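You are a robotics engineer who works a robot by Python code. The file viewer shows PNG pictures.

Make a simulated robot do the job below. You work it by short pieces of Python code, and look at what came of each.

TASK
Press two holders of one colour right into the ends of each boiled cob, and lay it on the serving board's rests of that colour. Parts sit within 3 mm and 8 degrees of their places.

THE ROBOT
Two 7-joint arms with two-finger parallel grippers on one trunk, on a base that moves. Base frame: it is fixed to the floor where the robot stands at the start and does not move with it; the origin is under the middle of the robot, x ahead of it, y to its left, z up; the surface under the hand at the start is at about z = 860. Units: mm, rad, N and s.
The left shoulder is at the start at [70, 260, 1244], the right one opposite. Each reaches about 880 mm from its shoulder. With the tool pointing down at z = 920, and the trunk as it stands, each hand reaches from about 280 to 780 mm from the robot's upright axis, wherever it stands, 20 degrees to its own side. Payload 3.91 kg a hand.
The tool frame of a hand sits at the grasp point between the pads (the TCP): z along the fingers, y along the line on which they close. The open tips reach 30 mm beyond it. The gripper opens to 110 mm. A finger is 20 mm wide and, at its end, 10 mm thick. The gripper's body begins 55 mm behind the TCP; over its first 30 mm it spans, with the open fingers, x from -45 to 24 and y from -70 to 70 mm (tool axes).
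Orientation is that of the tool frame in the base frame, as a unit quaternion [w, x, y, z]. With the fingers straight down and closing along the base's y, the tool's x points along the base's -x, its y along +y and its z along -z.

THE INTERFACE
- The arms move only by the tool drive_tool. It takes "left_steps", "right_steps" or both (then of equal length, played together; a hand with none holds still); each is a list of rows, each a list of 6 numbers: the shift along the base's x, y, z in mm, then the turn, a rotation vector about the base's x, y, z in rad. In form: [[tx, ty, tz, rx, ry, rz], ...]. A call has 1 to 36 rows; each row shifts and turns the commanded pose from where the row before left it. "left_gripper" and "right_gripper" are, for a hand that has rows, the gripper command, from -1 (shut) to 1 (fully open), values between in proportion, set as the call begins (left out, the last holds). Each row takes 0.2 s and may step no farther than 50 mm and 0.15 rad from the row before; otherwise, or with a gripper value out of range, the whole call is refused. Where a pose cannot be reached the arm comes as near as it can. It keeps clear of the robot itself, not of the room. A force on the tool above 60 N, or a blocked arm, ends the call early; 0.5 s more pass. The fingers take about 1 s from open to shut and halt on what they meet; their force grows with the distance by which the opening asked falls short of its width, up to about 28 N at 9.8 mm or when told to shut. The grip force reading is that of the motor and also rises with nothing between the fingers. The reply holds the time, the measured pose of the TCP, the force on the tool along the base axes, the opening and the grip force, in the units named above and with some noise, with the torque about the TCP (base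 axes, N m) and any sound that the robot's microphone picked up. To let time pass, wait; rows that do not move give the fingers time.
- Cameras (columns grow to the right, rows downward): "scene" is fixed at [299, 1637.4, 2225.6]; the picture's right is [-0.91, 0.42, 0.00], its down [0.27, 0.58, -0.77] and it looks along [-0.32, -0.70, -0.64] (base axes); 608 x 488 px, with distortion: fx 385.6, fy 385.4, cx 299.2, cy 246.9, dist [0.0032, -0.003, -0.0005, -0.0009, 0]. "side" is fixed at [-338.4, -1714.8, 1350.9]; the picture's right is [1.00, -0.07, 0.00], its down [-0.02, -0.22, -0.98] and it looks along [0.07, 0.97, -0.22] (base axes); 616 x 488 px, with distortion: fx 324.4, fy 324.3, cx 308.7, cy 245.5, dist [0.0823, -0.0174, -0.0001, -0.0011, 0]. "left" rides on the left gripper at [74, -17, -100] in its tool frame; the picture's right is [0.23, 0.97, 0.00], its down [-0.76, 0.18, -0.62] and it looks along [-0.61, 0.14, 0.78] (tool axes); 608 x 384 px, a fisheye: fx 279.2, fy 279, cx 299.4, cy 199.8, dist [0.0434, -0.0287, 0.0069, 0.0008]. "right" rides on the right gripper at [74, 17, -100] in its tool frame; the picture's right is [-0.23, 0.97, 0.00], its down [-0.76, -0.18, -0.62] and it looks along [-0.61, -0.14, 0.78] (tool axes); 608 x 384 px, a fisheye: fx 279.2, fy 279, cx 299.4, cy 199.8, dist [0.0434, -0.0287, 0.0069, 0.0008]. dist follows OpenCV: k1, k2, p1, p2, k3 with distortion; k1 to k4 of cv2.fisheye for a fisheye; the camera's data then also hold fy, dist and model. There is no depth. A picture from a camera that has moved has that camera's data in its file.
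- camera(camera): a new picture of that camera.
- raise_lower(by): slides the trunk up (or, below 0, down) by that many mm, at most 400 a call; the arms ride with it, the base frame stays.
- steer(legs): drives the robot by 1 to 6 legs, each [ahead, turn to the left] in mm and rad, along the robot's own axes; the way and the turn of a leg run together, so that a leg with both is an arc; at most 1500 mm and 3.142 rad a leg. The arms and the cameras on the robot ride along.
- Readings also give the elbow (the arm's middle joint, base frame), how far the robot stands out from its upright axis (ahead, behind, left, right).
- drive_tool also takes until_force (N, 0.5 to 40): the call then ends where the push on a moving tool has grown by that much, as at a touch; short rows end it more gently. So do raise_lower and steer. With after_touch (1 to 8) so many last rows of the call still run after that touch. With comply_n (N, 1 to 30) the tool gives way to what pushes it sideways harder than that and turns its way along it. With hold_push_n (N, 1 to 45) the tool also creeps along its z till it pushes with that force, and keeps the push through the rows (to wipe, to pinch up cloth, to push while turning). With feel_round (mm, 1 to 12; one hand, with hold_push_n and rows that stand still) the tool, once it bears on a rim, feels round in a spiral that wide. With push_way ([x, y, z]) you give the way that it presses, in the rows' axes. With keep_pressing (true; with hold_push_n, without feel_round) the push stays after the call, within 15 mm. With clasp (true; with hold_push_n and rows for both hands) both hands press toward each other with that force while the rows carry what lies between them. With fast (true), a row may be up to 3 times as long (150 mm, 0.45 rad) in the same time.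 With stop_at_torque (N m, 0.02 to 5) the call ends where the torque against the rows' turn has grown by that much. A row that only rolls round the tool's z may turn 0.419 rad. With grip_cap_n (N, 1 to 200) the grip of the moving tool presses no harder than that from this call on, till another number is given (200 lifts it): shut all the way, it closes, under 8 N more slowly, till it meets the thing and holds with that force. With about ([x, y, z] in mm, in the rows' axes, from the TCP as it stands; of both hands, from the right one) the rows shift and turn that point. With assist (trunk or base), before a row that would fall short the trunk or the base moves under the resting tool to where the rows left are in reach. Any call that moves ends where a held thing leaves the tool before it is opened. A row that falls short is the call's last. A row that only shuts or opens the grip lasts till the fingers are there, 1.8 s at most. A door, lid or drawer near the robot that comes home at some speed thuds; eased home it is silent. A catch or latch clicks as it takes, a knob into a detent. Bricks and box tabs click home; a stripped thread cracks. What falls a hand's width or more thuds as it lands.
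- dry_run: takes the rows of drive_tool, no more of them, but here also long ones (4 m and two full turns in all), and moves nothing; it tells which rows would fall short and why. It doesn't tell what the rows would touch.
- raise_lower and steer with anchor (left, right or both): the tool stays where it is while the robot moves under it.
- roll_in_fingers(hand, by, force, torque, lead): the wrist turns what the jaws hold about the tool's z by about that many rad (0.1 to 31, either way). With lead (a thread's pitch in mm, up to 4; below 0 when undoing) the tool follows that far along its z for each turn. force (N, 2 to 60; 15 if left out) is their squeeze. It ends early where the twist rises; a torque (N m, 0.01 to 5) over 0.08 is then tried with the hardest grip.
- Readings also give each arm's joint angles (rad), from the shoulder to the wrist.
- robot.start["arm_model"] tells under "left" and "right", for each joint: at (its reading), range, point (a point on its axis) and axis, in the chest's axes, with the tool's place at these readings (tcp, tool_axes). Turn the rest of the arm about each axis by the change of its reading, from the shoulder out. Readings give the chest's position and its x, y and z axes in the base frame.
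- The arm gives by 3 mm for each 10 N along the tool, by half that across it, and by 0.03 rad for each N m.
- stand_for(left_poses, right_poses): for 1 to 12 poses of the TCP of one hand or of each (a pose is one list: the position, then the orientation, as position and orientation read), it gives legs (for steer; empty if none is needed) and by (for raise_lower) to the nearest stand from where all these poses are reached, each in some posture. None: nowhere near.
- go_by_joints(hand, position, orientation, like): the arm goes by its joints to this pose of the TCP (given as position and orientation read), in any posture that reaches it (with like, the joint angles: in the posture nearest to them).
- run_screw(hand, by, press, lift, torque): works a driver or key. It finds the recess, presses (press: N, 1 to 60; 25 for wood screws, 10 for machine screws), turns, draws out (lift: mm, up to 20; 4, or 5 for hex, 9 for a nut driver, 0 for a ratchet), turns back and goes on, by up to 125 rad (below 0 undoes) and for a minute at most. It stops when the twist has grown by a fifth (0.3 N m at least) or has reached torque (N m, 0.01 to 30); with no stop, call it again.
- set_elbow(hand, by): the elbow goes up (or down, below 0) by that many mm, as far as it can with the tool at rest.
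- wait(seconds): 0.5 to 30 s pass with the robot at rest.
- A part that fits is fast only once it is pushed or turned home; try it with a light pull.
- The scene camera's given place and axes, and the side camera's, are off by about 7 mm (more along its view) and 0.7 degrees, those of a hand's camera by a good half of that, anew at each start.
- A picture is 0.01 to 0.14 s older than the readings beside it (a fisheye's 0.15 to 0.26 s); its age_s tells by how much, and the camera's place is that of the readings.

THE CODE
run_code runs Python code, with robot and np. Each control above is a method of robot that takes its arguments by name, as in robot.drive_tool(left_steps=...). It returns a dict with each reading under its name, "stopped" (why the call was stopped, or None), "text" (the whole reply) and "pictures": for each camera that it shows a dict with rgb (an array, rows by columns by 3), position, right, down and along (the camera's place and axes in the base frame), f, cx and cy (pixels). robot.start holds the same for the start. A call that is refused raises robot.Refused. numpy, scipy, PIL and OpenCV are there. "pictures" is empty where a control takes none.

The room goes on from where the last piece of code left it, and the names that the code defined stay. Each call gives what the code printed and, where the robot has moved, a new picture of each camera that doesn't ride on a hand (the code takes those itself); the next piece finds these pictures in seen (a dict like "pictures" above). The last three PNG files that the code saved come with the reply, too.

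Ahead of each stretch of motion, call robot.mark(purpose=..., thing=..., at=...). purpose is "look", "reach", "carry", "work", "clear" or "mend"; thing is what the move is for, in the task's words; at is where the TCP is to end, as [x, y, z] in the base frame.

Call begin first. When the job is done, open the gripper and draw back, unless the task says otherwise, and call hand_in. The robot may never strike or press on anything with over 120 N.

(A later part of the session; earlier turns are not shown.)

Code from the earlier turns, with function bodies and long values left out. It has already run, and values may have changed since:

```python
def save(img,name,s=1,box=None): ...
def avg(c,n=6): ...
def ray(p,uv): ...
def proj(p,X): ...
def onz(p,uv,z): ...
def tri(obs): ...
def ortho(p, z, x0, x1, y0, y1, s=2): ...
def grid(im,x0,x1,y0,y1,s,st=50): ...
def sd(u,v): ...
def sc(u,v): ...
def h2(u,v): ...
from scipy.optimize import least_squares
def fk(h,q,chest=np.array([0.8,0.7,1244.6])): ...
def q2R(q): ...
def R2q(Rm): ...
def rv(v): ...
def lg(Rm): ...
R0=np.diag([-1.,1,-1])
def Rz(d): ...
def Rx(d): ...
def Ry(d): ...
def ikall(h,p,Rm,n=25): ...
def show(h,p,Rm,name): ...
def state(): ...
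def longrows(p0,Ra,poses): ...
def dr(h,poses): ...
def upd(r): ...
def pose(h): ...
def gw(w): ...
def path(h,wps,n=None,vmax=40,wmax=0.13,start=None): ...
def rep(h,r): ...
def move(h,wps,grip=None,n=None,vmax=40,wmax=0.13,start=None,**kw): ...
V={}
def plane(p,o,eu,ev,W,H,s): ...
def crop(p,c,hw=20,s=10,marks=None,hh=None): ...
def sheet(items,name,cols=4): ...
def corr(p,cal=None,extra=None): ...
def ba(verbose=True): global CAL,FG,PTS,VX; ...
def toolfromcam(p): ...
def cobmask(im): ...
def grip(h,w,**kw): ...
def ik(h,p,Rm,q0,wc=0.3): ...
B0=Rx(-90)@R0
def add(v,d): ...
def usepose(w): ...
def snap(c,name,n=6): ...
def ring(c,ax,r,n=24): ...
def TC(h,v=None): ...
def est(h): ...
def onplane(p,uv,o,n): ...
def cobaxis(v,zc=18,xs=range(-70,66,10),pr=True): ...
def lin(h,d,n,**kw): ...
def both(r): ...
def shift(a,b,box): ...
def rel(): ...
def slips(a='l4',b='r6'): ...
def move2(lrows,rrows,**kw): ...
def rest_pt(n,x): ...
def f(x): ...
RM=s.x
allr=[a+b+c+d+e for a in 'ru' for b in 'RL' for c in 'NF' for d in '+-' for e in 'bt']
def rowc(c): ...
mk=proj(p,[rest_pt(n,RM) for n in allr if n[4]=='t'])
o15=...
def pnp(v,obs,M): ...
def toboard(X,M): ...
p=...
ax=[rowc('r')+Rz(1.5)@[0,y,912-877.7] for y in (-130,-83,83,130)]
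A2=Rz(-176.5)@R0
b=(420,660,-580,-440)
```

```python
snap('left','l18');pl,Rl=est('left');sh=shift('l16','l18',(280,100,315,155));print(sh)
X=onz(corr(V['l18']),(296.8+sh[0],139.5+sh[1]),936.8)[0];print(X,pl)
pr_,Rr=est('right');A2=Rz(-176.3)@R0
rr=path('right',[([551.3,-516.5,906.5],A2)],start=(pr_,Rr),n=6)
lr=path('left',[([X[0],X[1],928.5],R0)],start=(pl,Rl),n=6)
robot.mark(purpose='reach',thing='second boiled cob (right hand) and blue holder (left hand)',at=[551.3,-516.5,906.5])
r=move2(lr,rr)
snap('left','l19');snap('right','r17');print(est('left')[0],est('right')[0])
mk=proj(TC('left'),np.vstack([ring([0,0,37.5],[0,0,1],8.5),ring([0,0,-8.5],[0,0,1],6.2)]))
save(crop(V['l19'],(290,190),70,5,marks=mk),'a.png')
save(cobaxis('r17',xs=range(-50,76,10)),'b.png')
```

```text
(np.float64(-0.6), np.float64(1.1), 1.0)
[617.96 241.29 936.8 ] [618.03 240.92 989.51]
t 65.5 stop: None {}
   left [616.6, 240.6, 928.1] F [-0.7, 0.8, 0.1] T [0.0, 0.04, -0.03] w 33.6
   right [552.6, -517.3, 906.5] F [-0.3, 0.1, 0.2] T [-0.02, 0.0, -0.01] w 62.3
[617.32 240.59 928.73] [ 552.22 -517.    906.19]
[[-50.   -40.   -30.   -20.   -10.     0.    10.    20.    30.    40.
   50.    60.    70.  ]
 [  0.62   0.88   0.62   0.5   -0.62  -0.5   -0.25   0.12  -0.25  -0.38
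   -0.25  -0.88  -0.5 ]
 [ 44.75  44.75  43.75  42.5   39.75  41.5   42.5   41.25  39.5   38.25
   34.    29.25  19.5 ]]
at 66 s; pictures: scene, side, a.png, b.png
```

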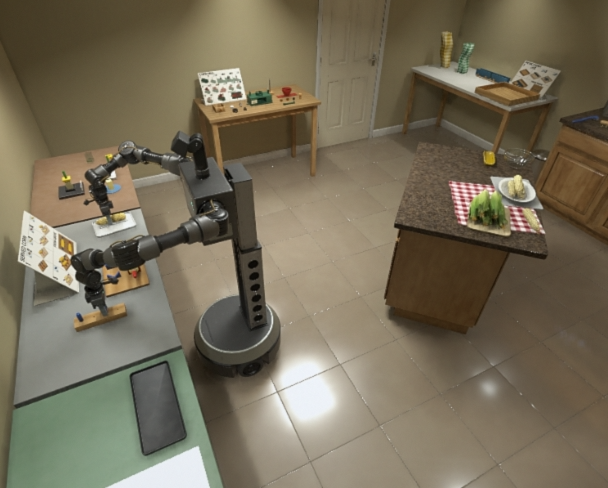

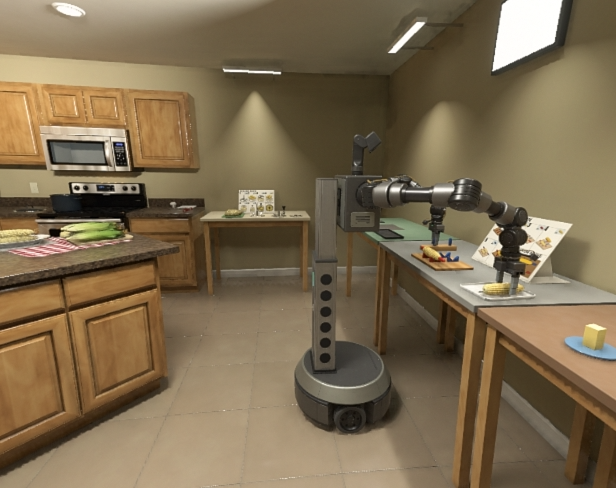

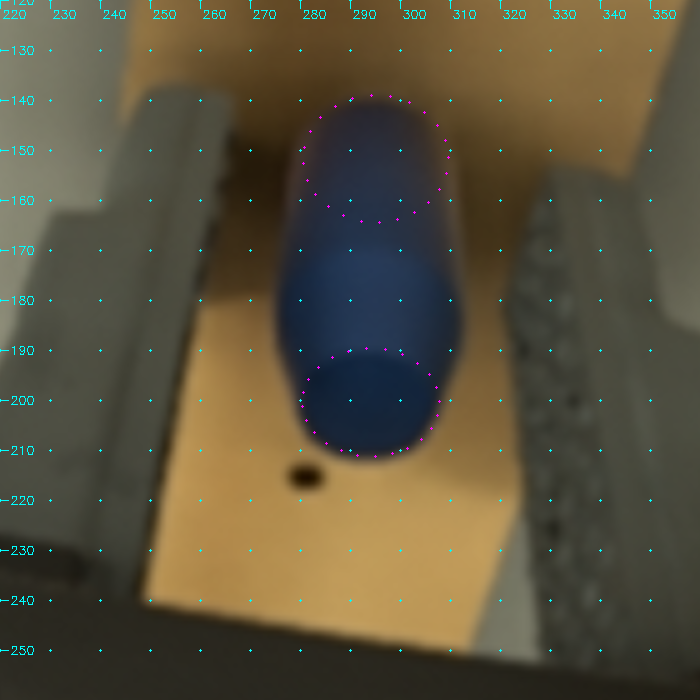

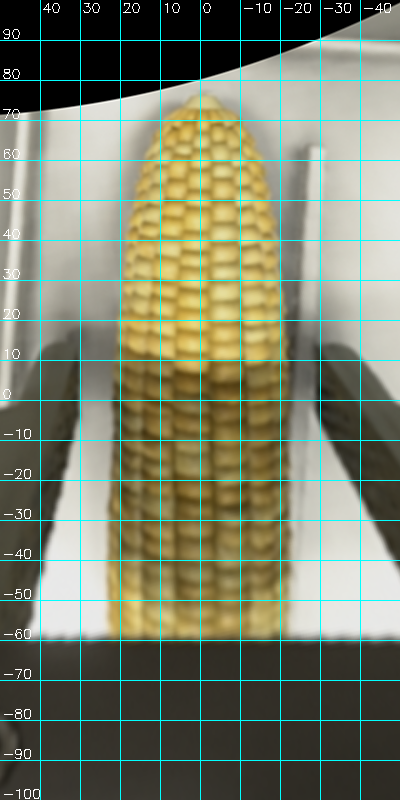

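```python
r=upd(robot.drive_tool(left_steps=[[0]*6],right_steps=[[0]*6],left_gripper=-1,right_gripper=-1));both(r)
assert 15<r['left_grip_width']<20 and 38<r['right_grip_width']<47
snap('right','r18')
p,Ra=est('left');pr_,Rr=est('right')
ASM=np.array([491,-55,1055.]);T=ASM+[0.5,76.5+64+12,-18]
rr=path('right',[(pr_+[0,4,58],Rr),([520,-300,1045],Rz(-135)@R0),(ASM,Rz(-90)@R0)],vmax=36,start=(pr_,Rr))
lr=path('left',[(p+[0,0,20],Ra),(p+[0,0,48],Ra),([535,165,1028],Rx(-58)@R0),(T,B0)],n=len(rr)+1,vmax=28,start=(p,Ra))
print(len(rr),np.linalg.norm(np.array(lr)[:,3:],axis=1).max())
robot.mark(purpose='carry',thing='second boiled cob and blue holder',at=ASM.tolist())
r=move2(lr,rr)
snap('left','l20');snap('right','r19');rel();print(shift('r18','r19',(250,30,315,90)))
mk=proj(TC('left'),[[0,0,z] for z in range(38,91,10)])
save(crop(V['l20'],(295,150),50,8,marks=mk,hh=70),'a.png')
save(V['r19']['rgb'],'b.png',2);save(V['l20']['rgb'],'c.png',2)
```

```text
t 67.1 stop: None {'left_mean force': [-0.07, 0.09, 0.19], 'right_mean force': [0.18, -0.11, -0.06]}
   left [617.0, 240.5, 927.9] F [0.7, 1.0, 0.8] T [0.03, 0.01, 0.02] w 17.6
   right [552.2, -517.5, 906.3] F [-0.3, -0.4, 0.1] T [0.0, -0.04, -0.02] w 42.1
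16 0.11188774967714826
t 71.6 stop: None {}
   left [490.2, 99.0, 1035.8] F [0.6, -0.2, -0.7] T [-0.01, 0.02, 0.0] w 17.6
   right [490.3, -53.2, 1055.2] F [-0.3, 0.1, -1.4] T [0.01, 0.02, 0.02] w 42.1
   L [ 490.74   99.11 1037.32] R [ 490.81  -53.71 1055.69] holder face in right tool [113.27   0.23  18.82] axis [-57.3   -0.26   0.07]
(np.float64(-0.8), np.float64(0.4), 0.89)
at 72 s; pictures: scene, side, a.png, b.png, c.png
```

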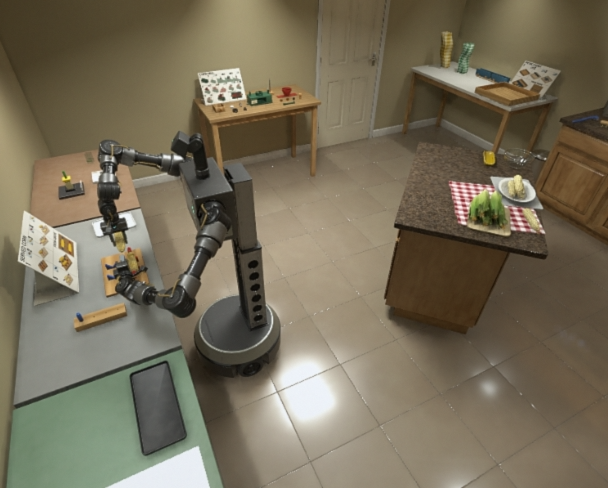

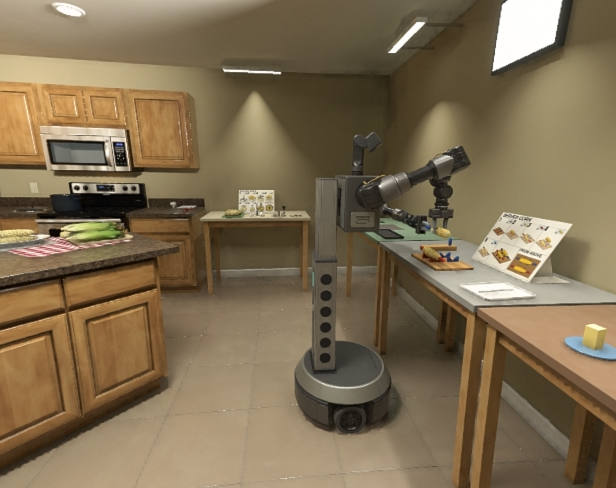

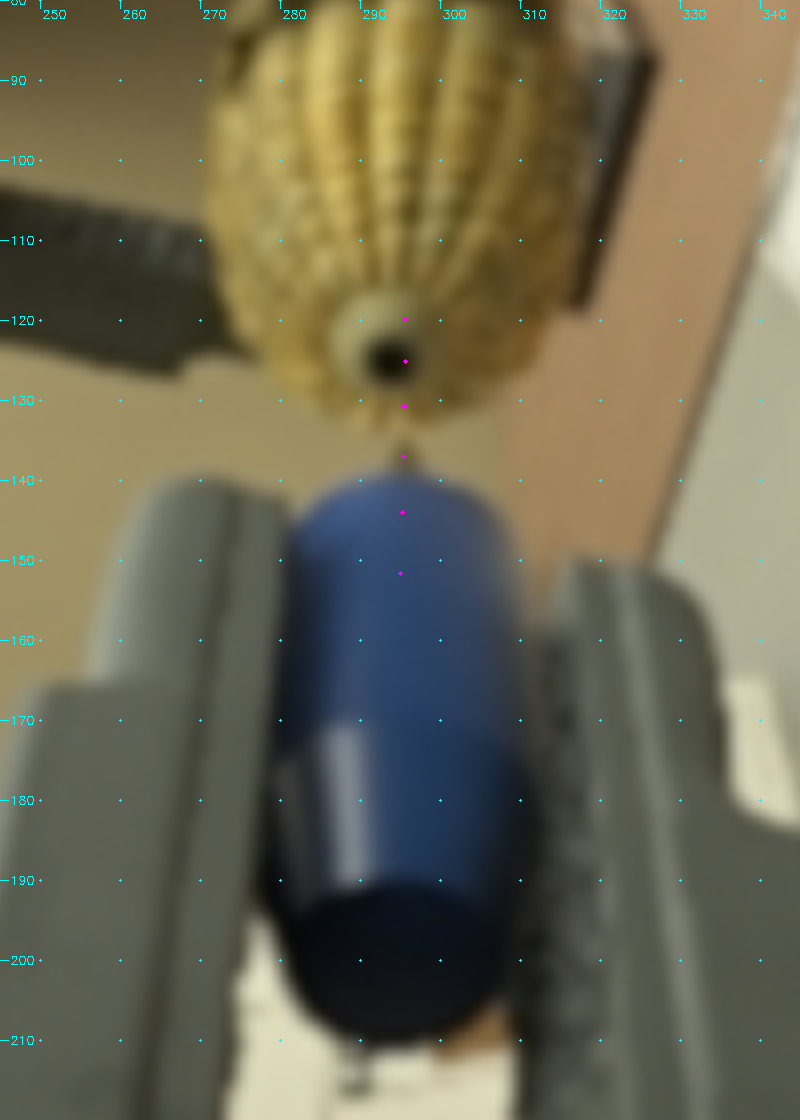

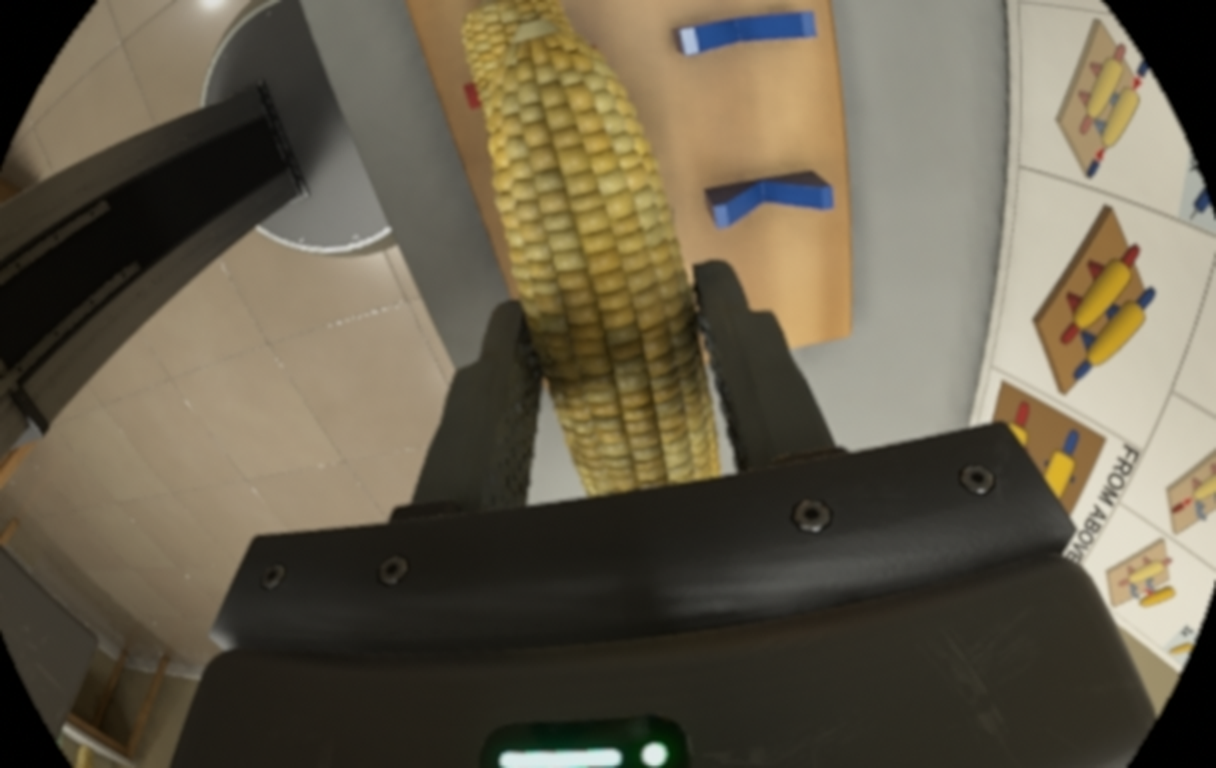

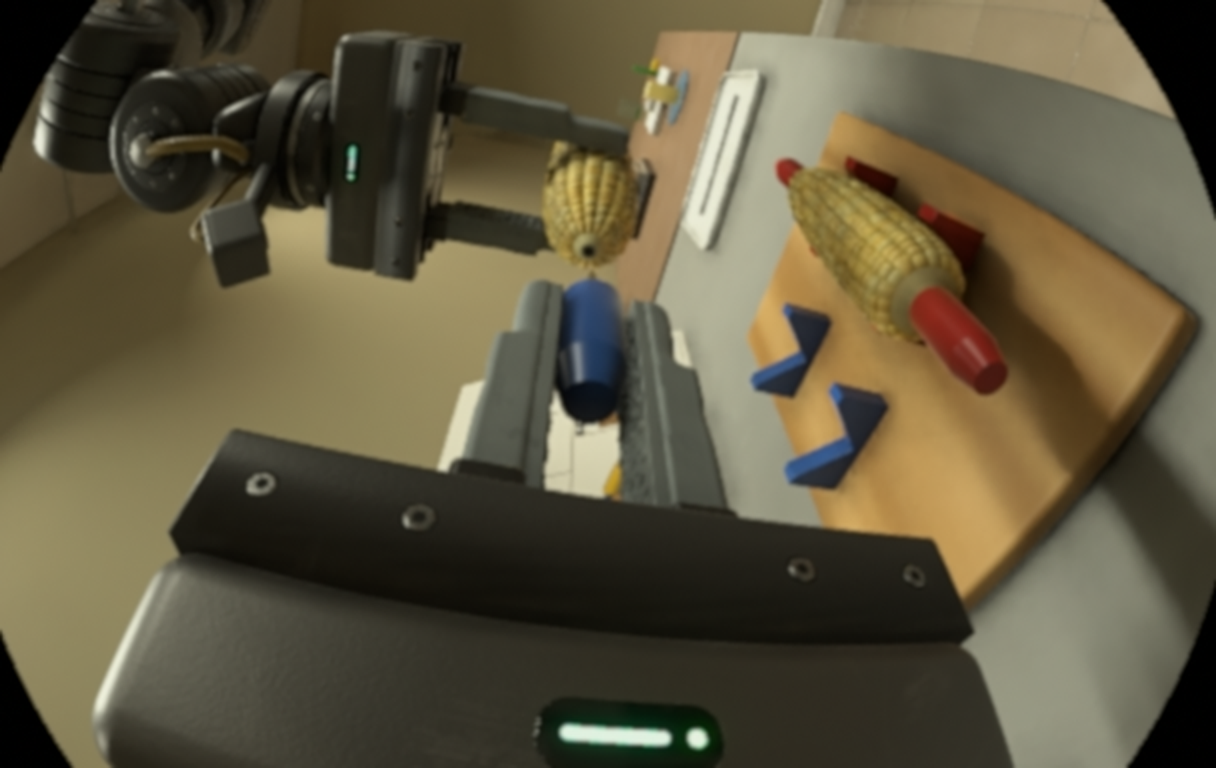

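```python
pl,Rl=est('left');d=np.array([-1.0,-10,1.3])
robot.mark(purpose='carry',thing='blue holder',at=(pl+d).tolist())
r=lin('left',d,2)
snap('left','l21');snap('right','r20');rel()
save(crop(V['l21'],(295,130),40,10,marks=mk,hh=35),'a.png')
mkr=proj(TC('right'),[[x,-0.7,18] for x in (72.5,75,77.5,80)])
save(crop(V['r20'],(270,25),50,10,hh=30,marks=mkr),'b.png')
```

```text
t 72.7 stop: None {}
   left [489.5, 88.9, 1037.9] F [0.7, 0.5, 0.7] T [0.03, -0.01, 0.01] w 17.6
   right [490.7, -53.2, 1055.3] F [0.5, 0.9, -1.8] T [0.01, 0.01, -0.01] w 42.1
   L [ 489.32   88.37 1038.36] R [ 491.19  -53.7  1055.79] holder face in right tool [102.53  -1.7   17.81] axis [-57.3   -0.23   0.02]
at 73 s; pictures: scene, side, a.png, b.png
```

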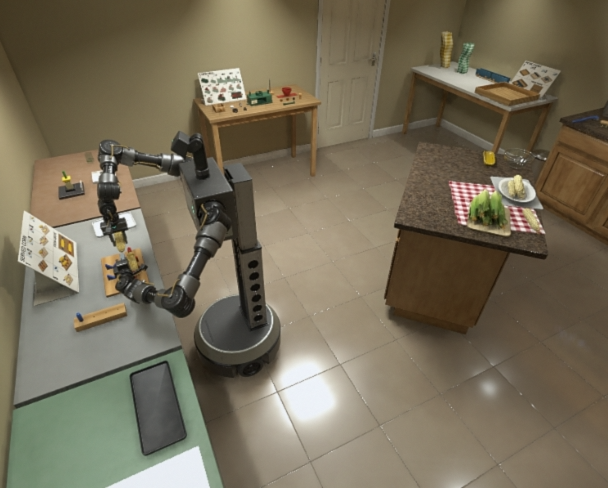

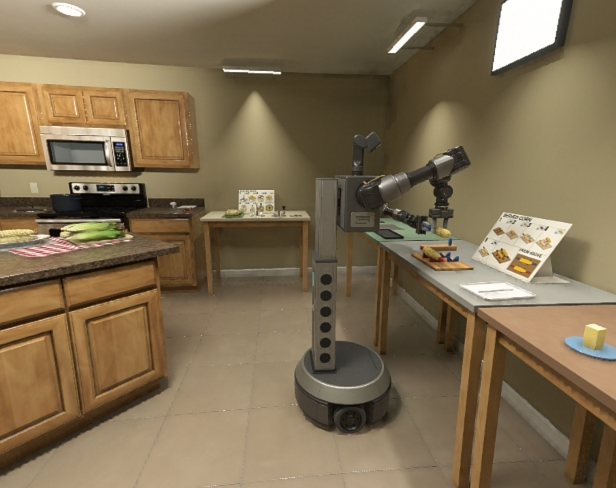

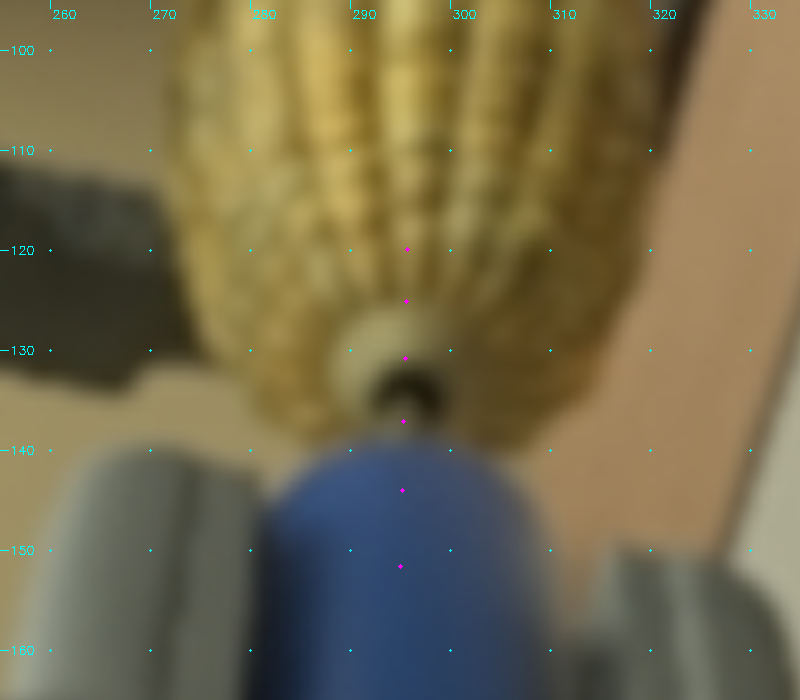

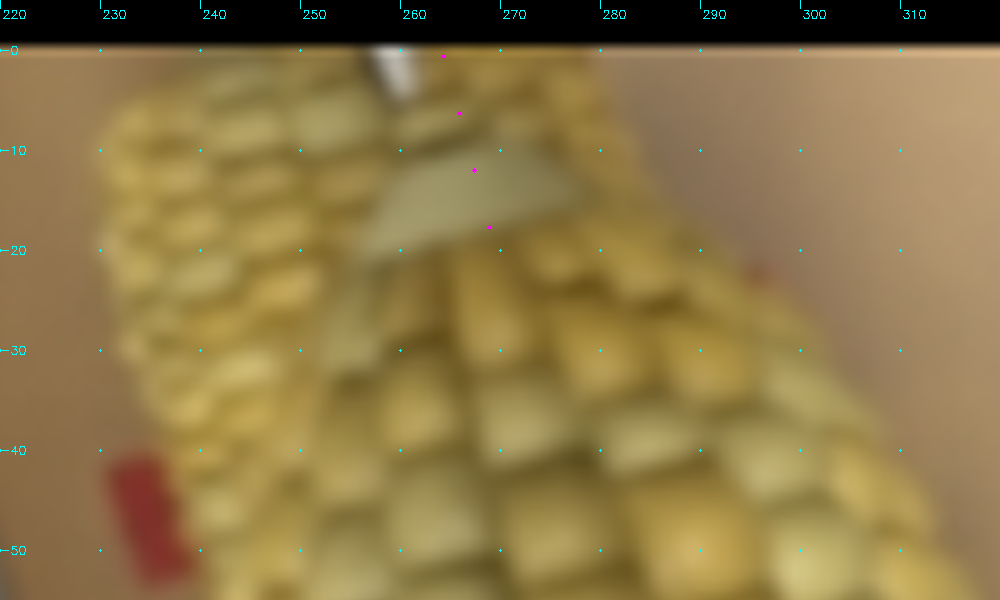

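```python
pl,Rl=est('left');f0=rel()
robot.mark(purpose='work',thing='blue holder',at=(pl+[1.3,-28,0]).tolist())
rows=[[1.3,-1,0,0,0,0],[0,-2,0,0,0,0]]+[[0,-3,0,0,0,0]]*4
r=upd(robot.drive_tool(left_steps=rows,until_force=7));both(r);f=rel()
if r['stopped'] is None and abs(f[0]-f0[0])>9:
    r=lin('left',[-0.5,-30,0],11,until_force=26,still=2);rel()
slips('l20','r19')
save(crop(V['lt'],(295,150),50,8,marks=mk,hh=70),'a.png')
save(crop(V['rt'],(270,25),50,10,hh=30,marks=mkr),'b.png')
```

```text
L [ 489.32   88.37 1038.36] R [ 491.19  -53.7  1055.79] holder face in right tool [102.53  -1.7   17.81] axis [-57.3   -0.23   0.02]
t 74.2 stop: None {}
   left [490.3, 74.2, 1036.8] F [-0.2, 4.2, 0.2] T [0.06, 0.0, -0.05] w 17.6
   right [489.5, -55.7, 1057.2] F [0.1, -5.3, -2.0] T [0.02, -0.03, -0.04] w 42.1
   L [ 490.52   74.47 1037.28] R [ 490.55  -56.17 1056.98] holder face in right tool [91.17 -0.   19.89] axis [-57.3   -0.21   0.51]
t 77.0 stop: None {'left_mean force': [0.61, 23.25, -0.65], 'right_mean force': [-0.06, -22.6, -1.34], 'heard': 'snap'}
   left [491.9, 51.9, 1036.0] F [0.4, 23.0, -0.9] T [-0.05, 0.05, -0.01] w 17.6
   right [490.9, -62.3, 1054.4] F [-0.4, -23.8, -1.5] T [-0.32, 0.01, 0.05] w 42.1
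   L [ 491.69   52.24 1036.68] R [ 490.99  -62.94 1054.96] holder face in right tool [76.05  0.54 17.  ] axis [-57.28   0.48   1.54]
   holder shift -0.2 -0.4 0.96 | cob shift -0.1 0.8 0.97 0.1 0.2 0.97
at 77 s; pictures: scene, side, a.png, b.png
```

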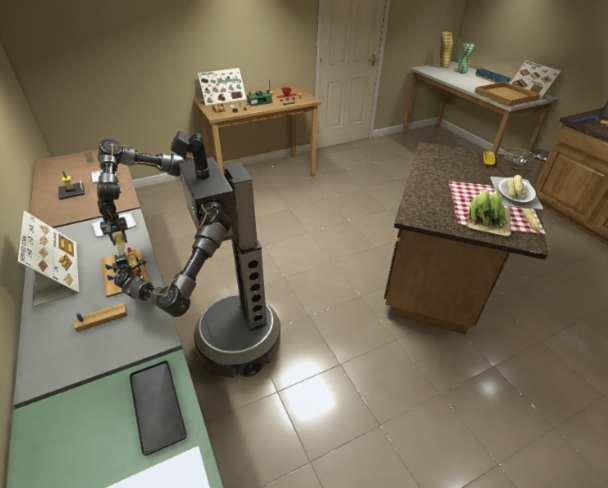

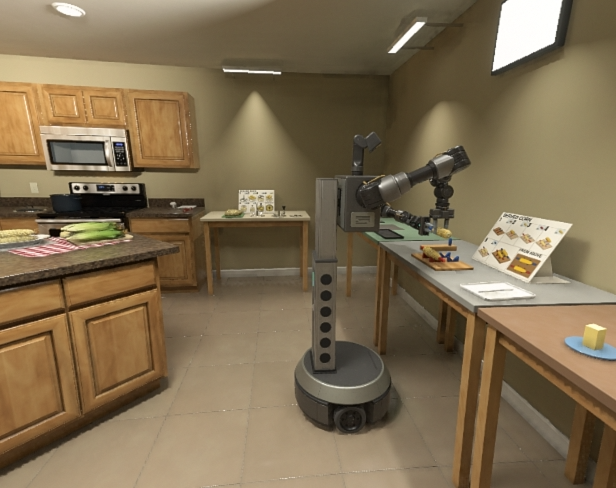

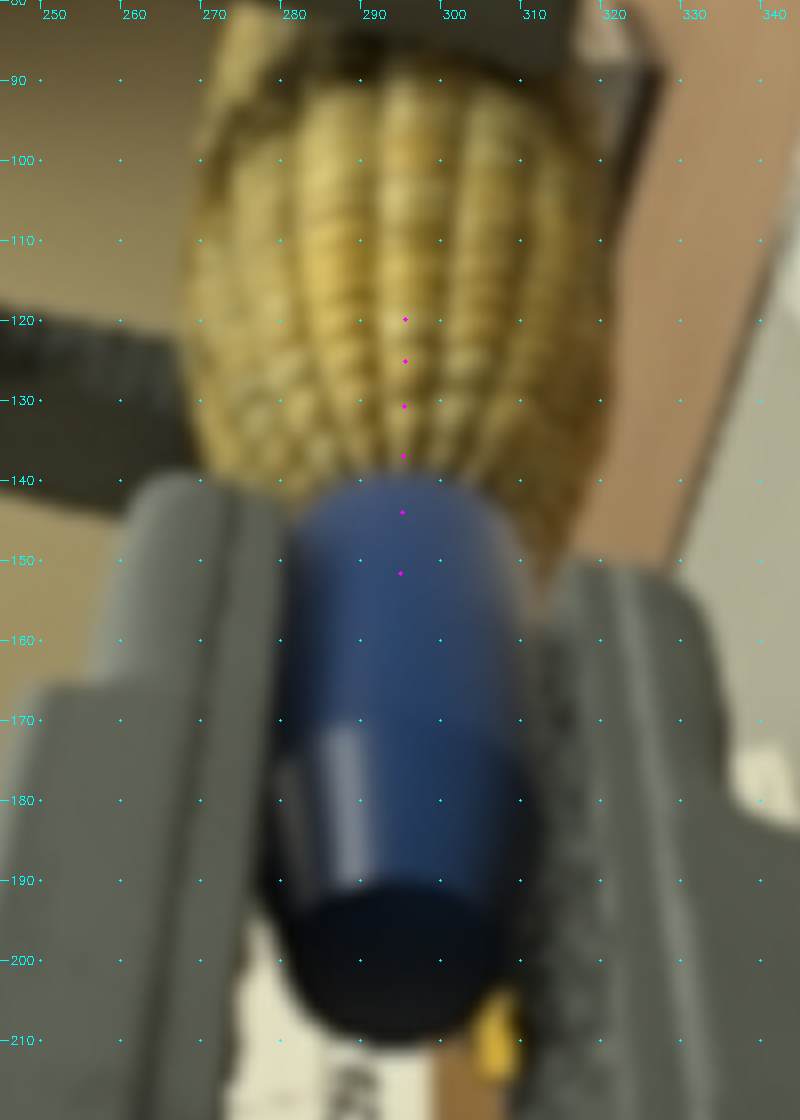

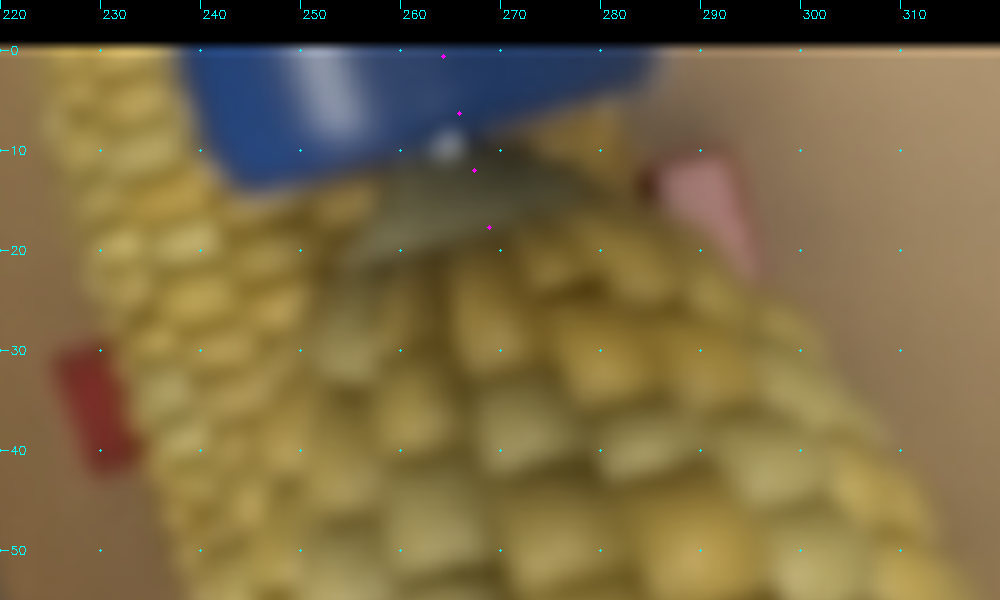

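```python
V['l22']=V['lt'];V['r21']=V['rt']
r=lin('left',[0,20.5,0],6,still=2);rel();slips('l20','r19')
print(shift('l22','lt',(235,100,320,134)))
V['r22']=V['rt'];V['l23']=V['lt']
save(crop(V['rt'],(270,25),50,10,hh=30,marks=mkr),'b.png')
p,Ra=est('left');H4=np.array([717.3,245.2,928.5])
for lean in [0,4,7]:
    A=Ry(-lean)@R0
    print(lean,A[:,2],robot.dry_run(left_steps=longrows(p,Ra,[(p+[0,58,0],Ra),([600,210,1030],Rx(-45)@A),(H4+[0,0,55],A),(H4,A),(H4+[0,0,45],A),([560,165,1028],Rx(-58)@A),([491,100,1037],Rx(-90)@A)]))['text'])
```

```text
t 78.7 stop: None {'left_mean force': [0.65, -2.55, 0.9], 'right_mean force': [-1.09, 2.95, -2.86]}
   left [489.3, 63.4, 1038.7] F [1.0, -2.9, -0.1] T [0.04, 0.05, 0.1] w 17.6
   right [490.9, -53.1, 1056.0] F [-0.6, 2.6, -2.2] T [-0.01, 0.02, 0.01] w 42.4
   L [ 490.24   63.59 1039.24] R [ 490.82  -53.62 1055.91] holder face in right tool [77.71 -0.08 16.91] axis [-57.3   -0.18   0.28]
   holder shift -0.2 -0.4 0.98 | cob shift -0.1 0.8 0.97 0.1 0.2 0.98
(np.float64(0.4), np.float64(0.4), 0.95)
0 [ 0.  0. -1.] left hand would fall short: row 3, 4, 5 (row 3: joint 3 at its end (1 is at the shoulder); short by 5.0 mm and 0.035 rad; another posture of the arm reaches the last pose; with assist the robot looks for a place from which the rows are in reach)
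4 [ 0.07  0.   -1.  ] every row is in reach
7 [ 0.12  0.   -0.99] every row is in reach
at 79 s; pictures: scene, side, b.png
```

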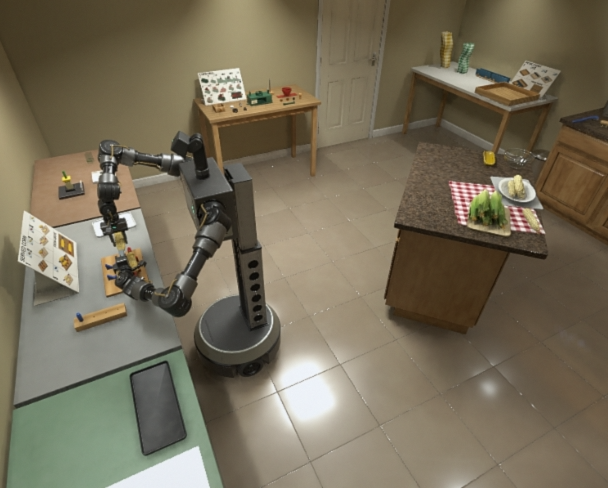

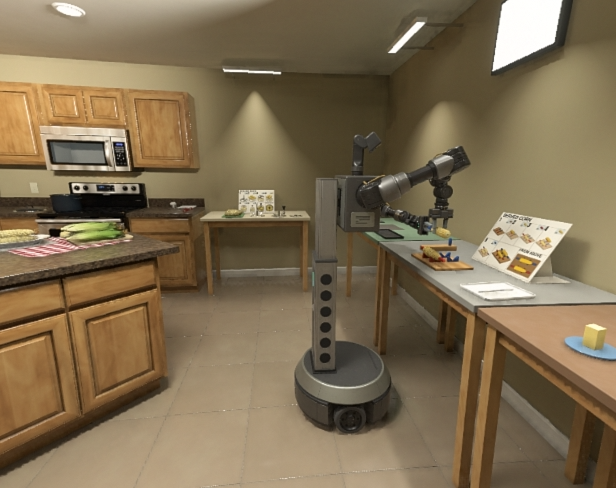

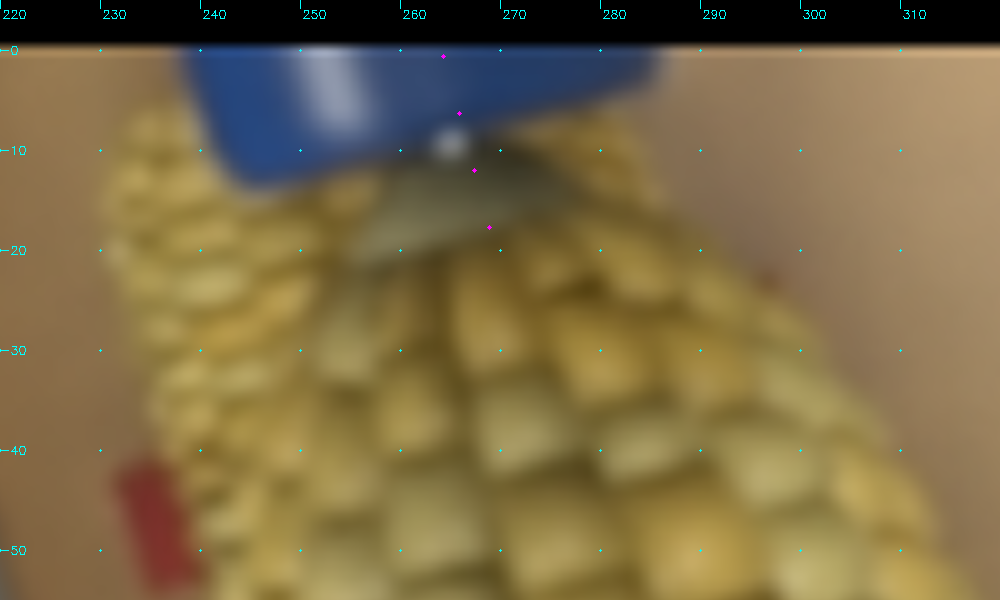

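```python
robot.mark(purpose='clear',thing='blue holder',at=[490,122,1039])
r=grip('left',34)
A4=Ry(-5)@R0;G4=H4+[-1.3,0,0]
pl,Rl=est('left');pr_,Rr=est('right')
rr=[[0]*6]*4+path('right',[([491,-62,1056],Rz(-180)@R0),([491,-66,1056],Rz(-270)@R0)],start=(pr_,Rr),wmax=0.145)
lr=path('left',[(pl+[0,30,0],Rl),(pl+[0,58,0],Rl),([600,210,1030],Rx(-45)@A4),(G4+[0,0,55],A4)],vmax=30,start=(pl,Rl))
robot.mark(purpose='reach',thing='second blue holder',at=G4.tolist())
r=move2(lr,rr)
snap('left','l24');snap('right','r23');pl,Rl=est('left');print(pl,np.degrees(lg(Rl@A4.T)),est('right')[0],shift('r22','r23',(250,30,315,90)))
mk=proj(corr(V['l24']),ring([717.3,245.2,936.8],[0,0,1],6.2))
save(crop(V['l24'],(295,125),45,9,marks=mk),'a.png');save(V['r23']['rgb'],'b.png',2)
```

```text
left t 79.3 stop None p [ 490.6   63.1 1038.5] F [0.5, 1.0, 0.6] T [0.02, 0.02, 0.02] w 33.3 gf 0.0 q [1.038, 0.787, -1.435, 1.843, -0.119, 0.52, 2.655]
   extra {'left_mean force': [0.61, -1.48, 0.17], 'right_mean force': [-0.82, 2.0, -2.49], "left joints allow a turn about the tool's z of": [5.934, -0.349]}
t 85.4 stop: None {}
   left [714.6, 245.7, 982.9] F [0.2, -0.4, 0.6] T [0.02, 0.0, 0.02] w 33.3
   right [491.5, -66.5, 1055.4] F [0.2, -0.1, -2.3] T [-0.01, -0.01, 0.01] w 42.2
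[715.02 246.   983.96] [-0.1  -0.04 -0.15] [ 490.65  -65.82 1055.66] (np.float64(1.1), np.float64(-1.1), 0.87)
at 85 s; pictures: scene, side, a.png, b.png
```

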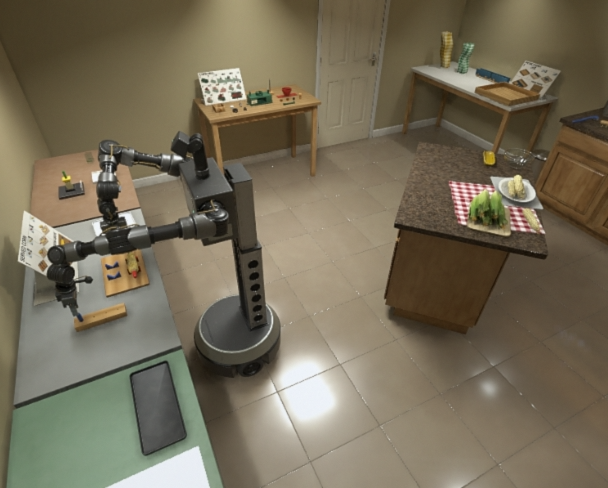

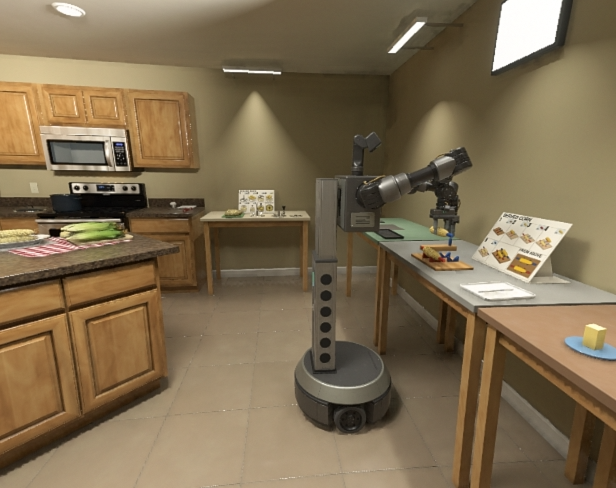

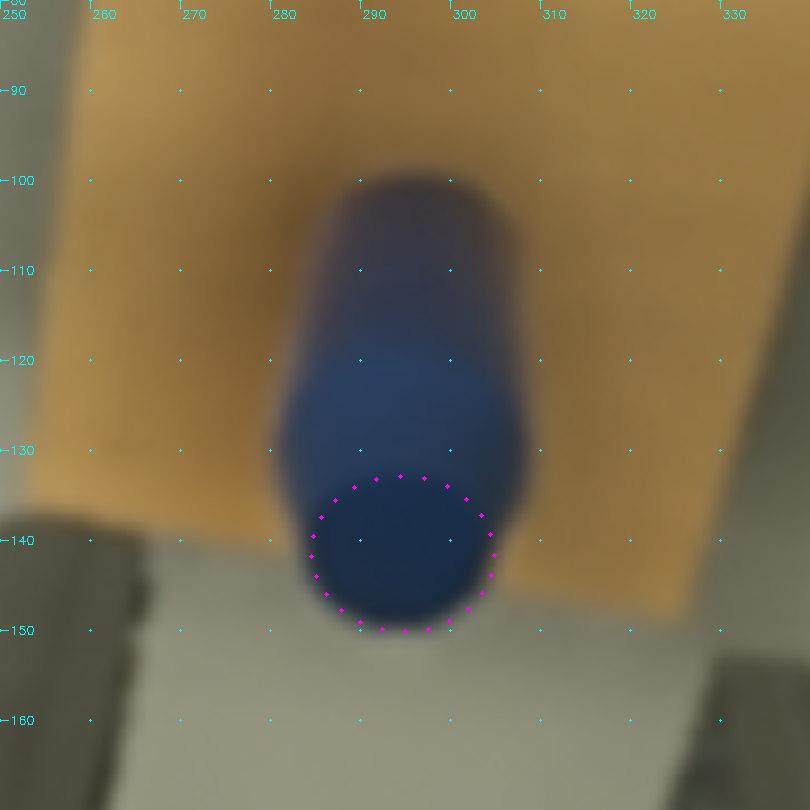

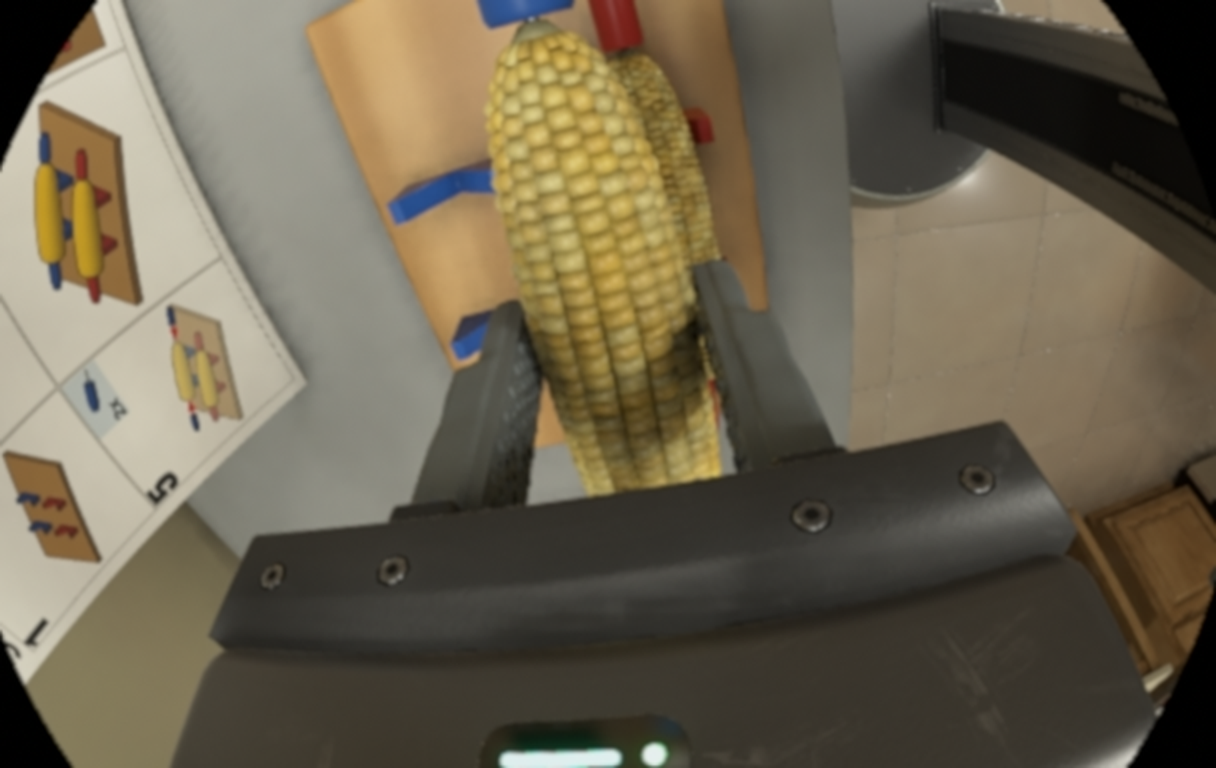

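```python
G4=np.array([716.0,245.0,928.5])
robot.mark(purpose='reach',thing='second blue holder',at=G4.tolist())
r=move('left',[(G4,A4)],vmax=20,start=(pl,Rl))
snap('left','l25');pl,Rl=est('left');print(pl)
ax4=A4.T@[0,0,-1];o4=A4.T@[1.3,0,0]
mk=proj(TC('left'),np.vstack([ring(o4+37.5*ax4,ax4,8.5),ring(o4-8.5*ax4,ax4,6.2)]))
save(crop(V['l25'],(290,190),70,7,marks=mk),'a.png')
p=corr(V['r23']);mk2=proj(p,[rest_pt(n,RM) for n in allr if n[4]=='t'])
save(crop(V['r23'],(320,40),45,10,hh=40,marks=mk2),'b.png')
```

```text
left t 87.3 stop None p [715.4 246.3 928. ] F [0.6, -0.8, 0.6] T [-0.02, 0.03, 0.0] w 33.3 gf 0.0 q [1.614, 0.094, -2.285, 0.59, -1.075, 0.55, 2.224]
   extra {"left joints allow a turn about the tool's z of": [5.411, -1.047]}
   err [-0.6  1.3 -0.5] [ 0.   -0.04 -0.11]
[716.31 245.99 928.2 ]
at 87 s; pictures: scene, side, a.png, b.png
```

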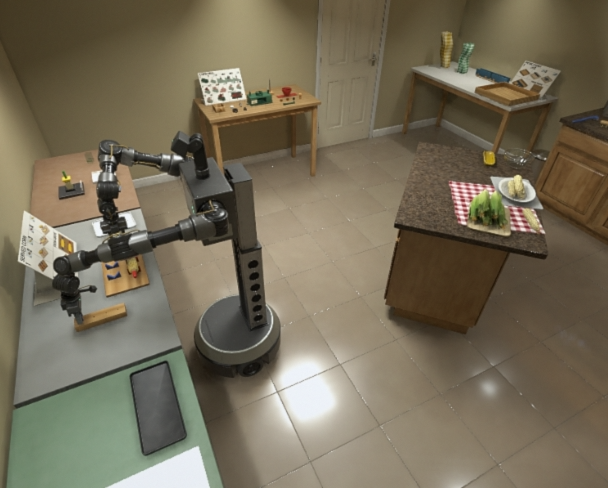

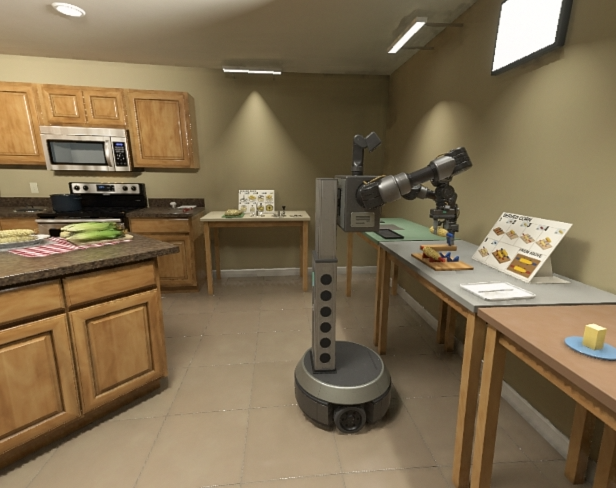

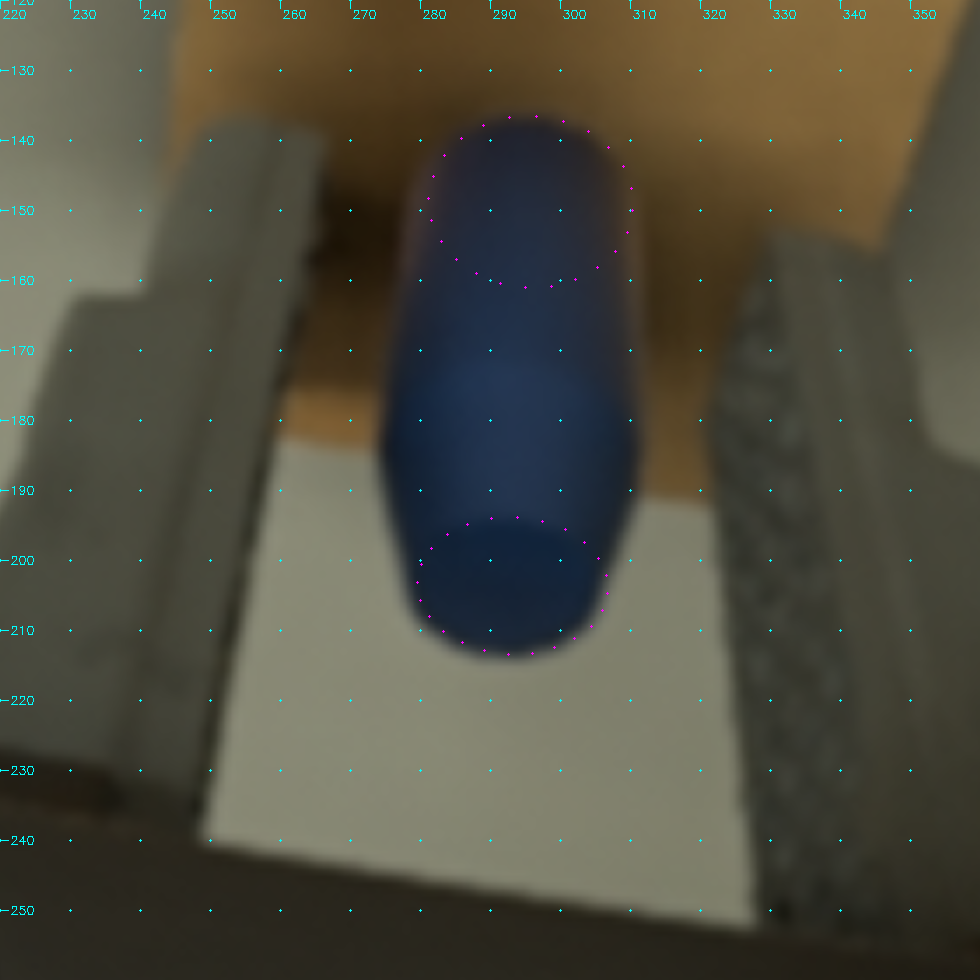

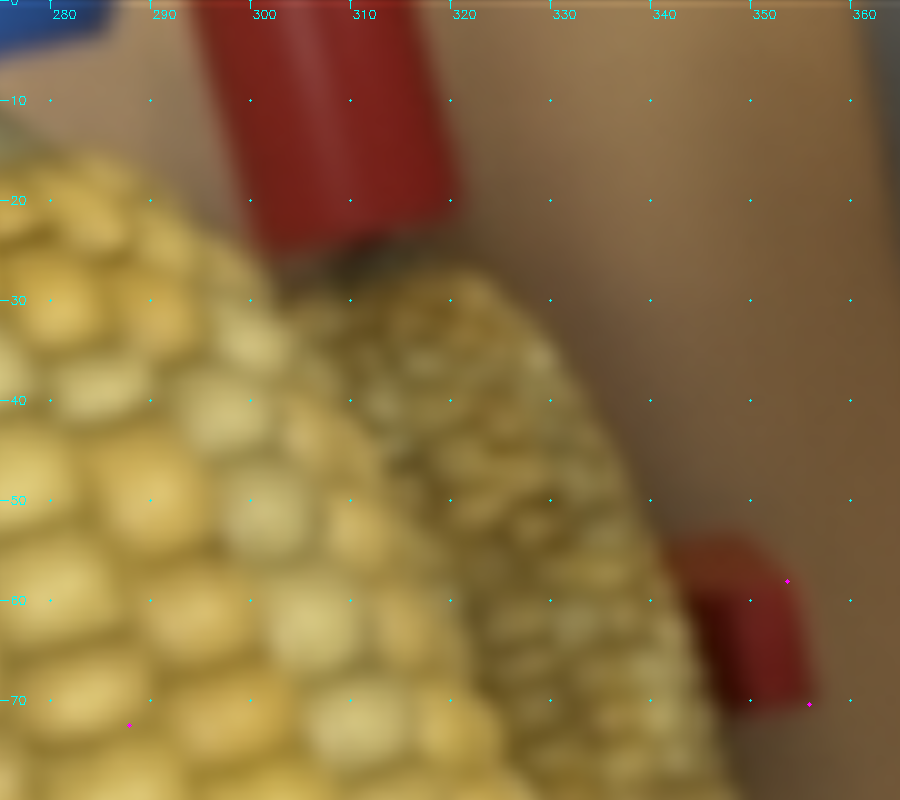

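```python
print('red tip face',toboard(onz(corr(V['r23']),(311.5,23.4),917.5),RM))
r=grip('left',0)
assert 15<r['left_grip_width']<20
pr_,Rr=est('right');hole=pr_+Rr@[-89,1.2,18.5];print(hole)
T=hole+[-1.3,64+11,0];B4=Rx(-90)@A4
robot.mark(purpose='carry',thing='second blue holder',at=T.tolist())
p,Ra=est('left')
r=move('left',[(p+[0,0,20],Ra),(p+[0,0,46],Ra),([555,160,1028],Rx(-62)@A4),(T,B4)],vmax=28,start=(p,Ra))
snap('left','l26');snap('right','r24');rel()
mk=proj(TC('left'),[o4+ax4*z for z in range(42,93,10)])
save(crop(V['l26'],(295,150),50,8,marks=mk,hh=70),'a.png')
```

```text
red tip face [[-48.15 -86.26  39.81]]
left t 88.1 stop None p [715.6 245.8 926.6] F [-0.1, -0.2, 0.5] T [-0.01, -0.01, -0.07] w 17.7 gf 28.1 q [1.614, 0.098, -2.276, 0.604, -1.079, 0.531, 2.227]
   extra {'left_mean force': [0.05, 0.1, 0.08], 'right_mean force': [-0.13, 0.03, -2.32], "left joints allow a turn about the tool's z of": [5.411, -1.047]}
[ 489.29   23.   1037.12]
left t 91.5 stop None p [ 488.7   98.5 1036.9] F [0.9, 0.8, 0.2] T [0.01, -0.02, 0.0] w 17.7 gf 27.9 q [0.942, 0.88, -1.333, 1.906, -0.12, 0.478, 2.635]
   extra {"left joints allow a turn about the tool's z of": [5.76, -0.349]}
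   err [ 0.71  0.5  -0.22] [-0.26  0.31  0.02]
   L [ 489.52   99.19 1038.23] R [ 490.64  -65.94 1055.75] holder face in right tool [-125.78   -2.7    17.34] axis [57.09 -4.84 -0.22]
at 92 s; pictures: scene, side, a.png
```

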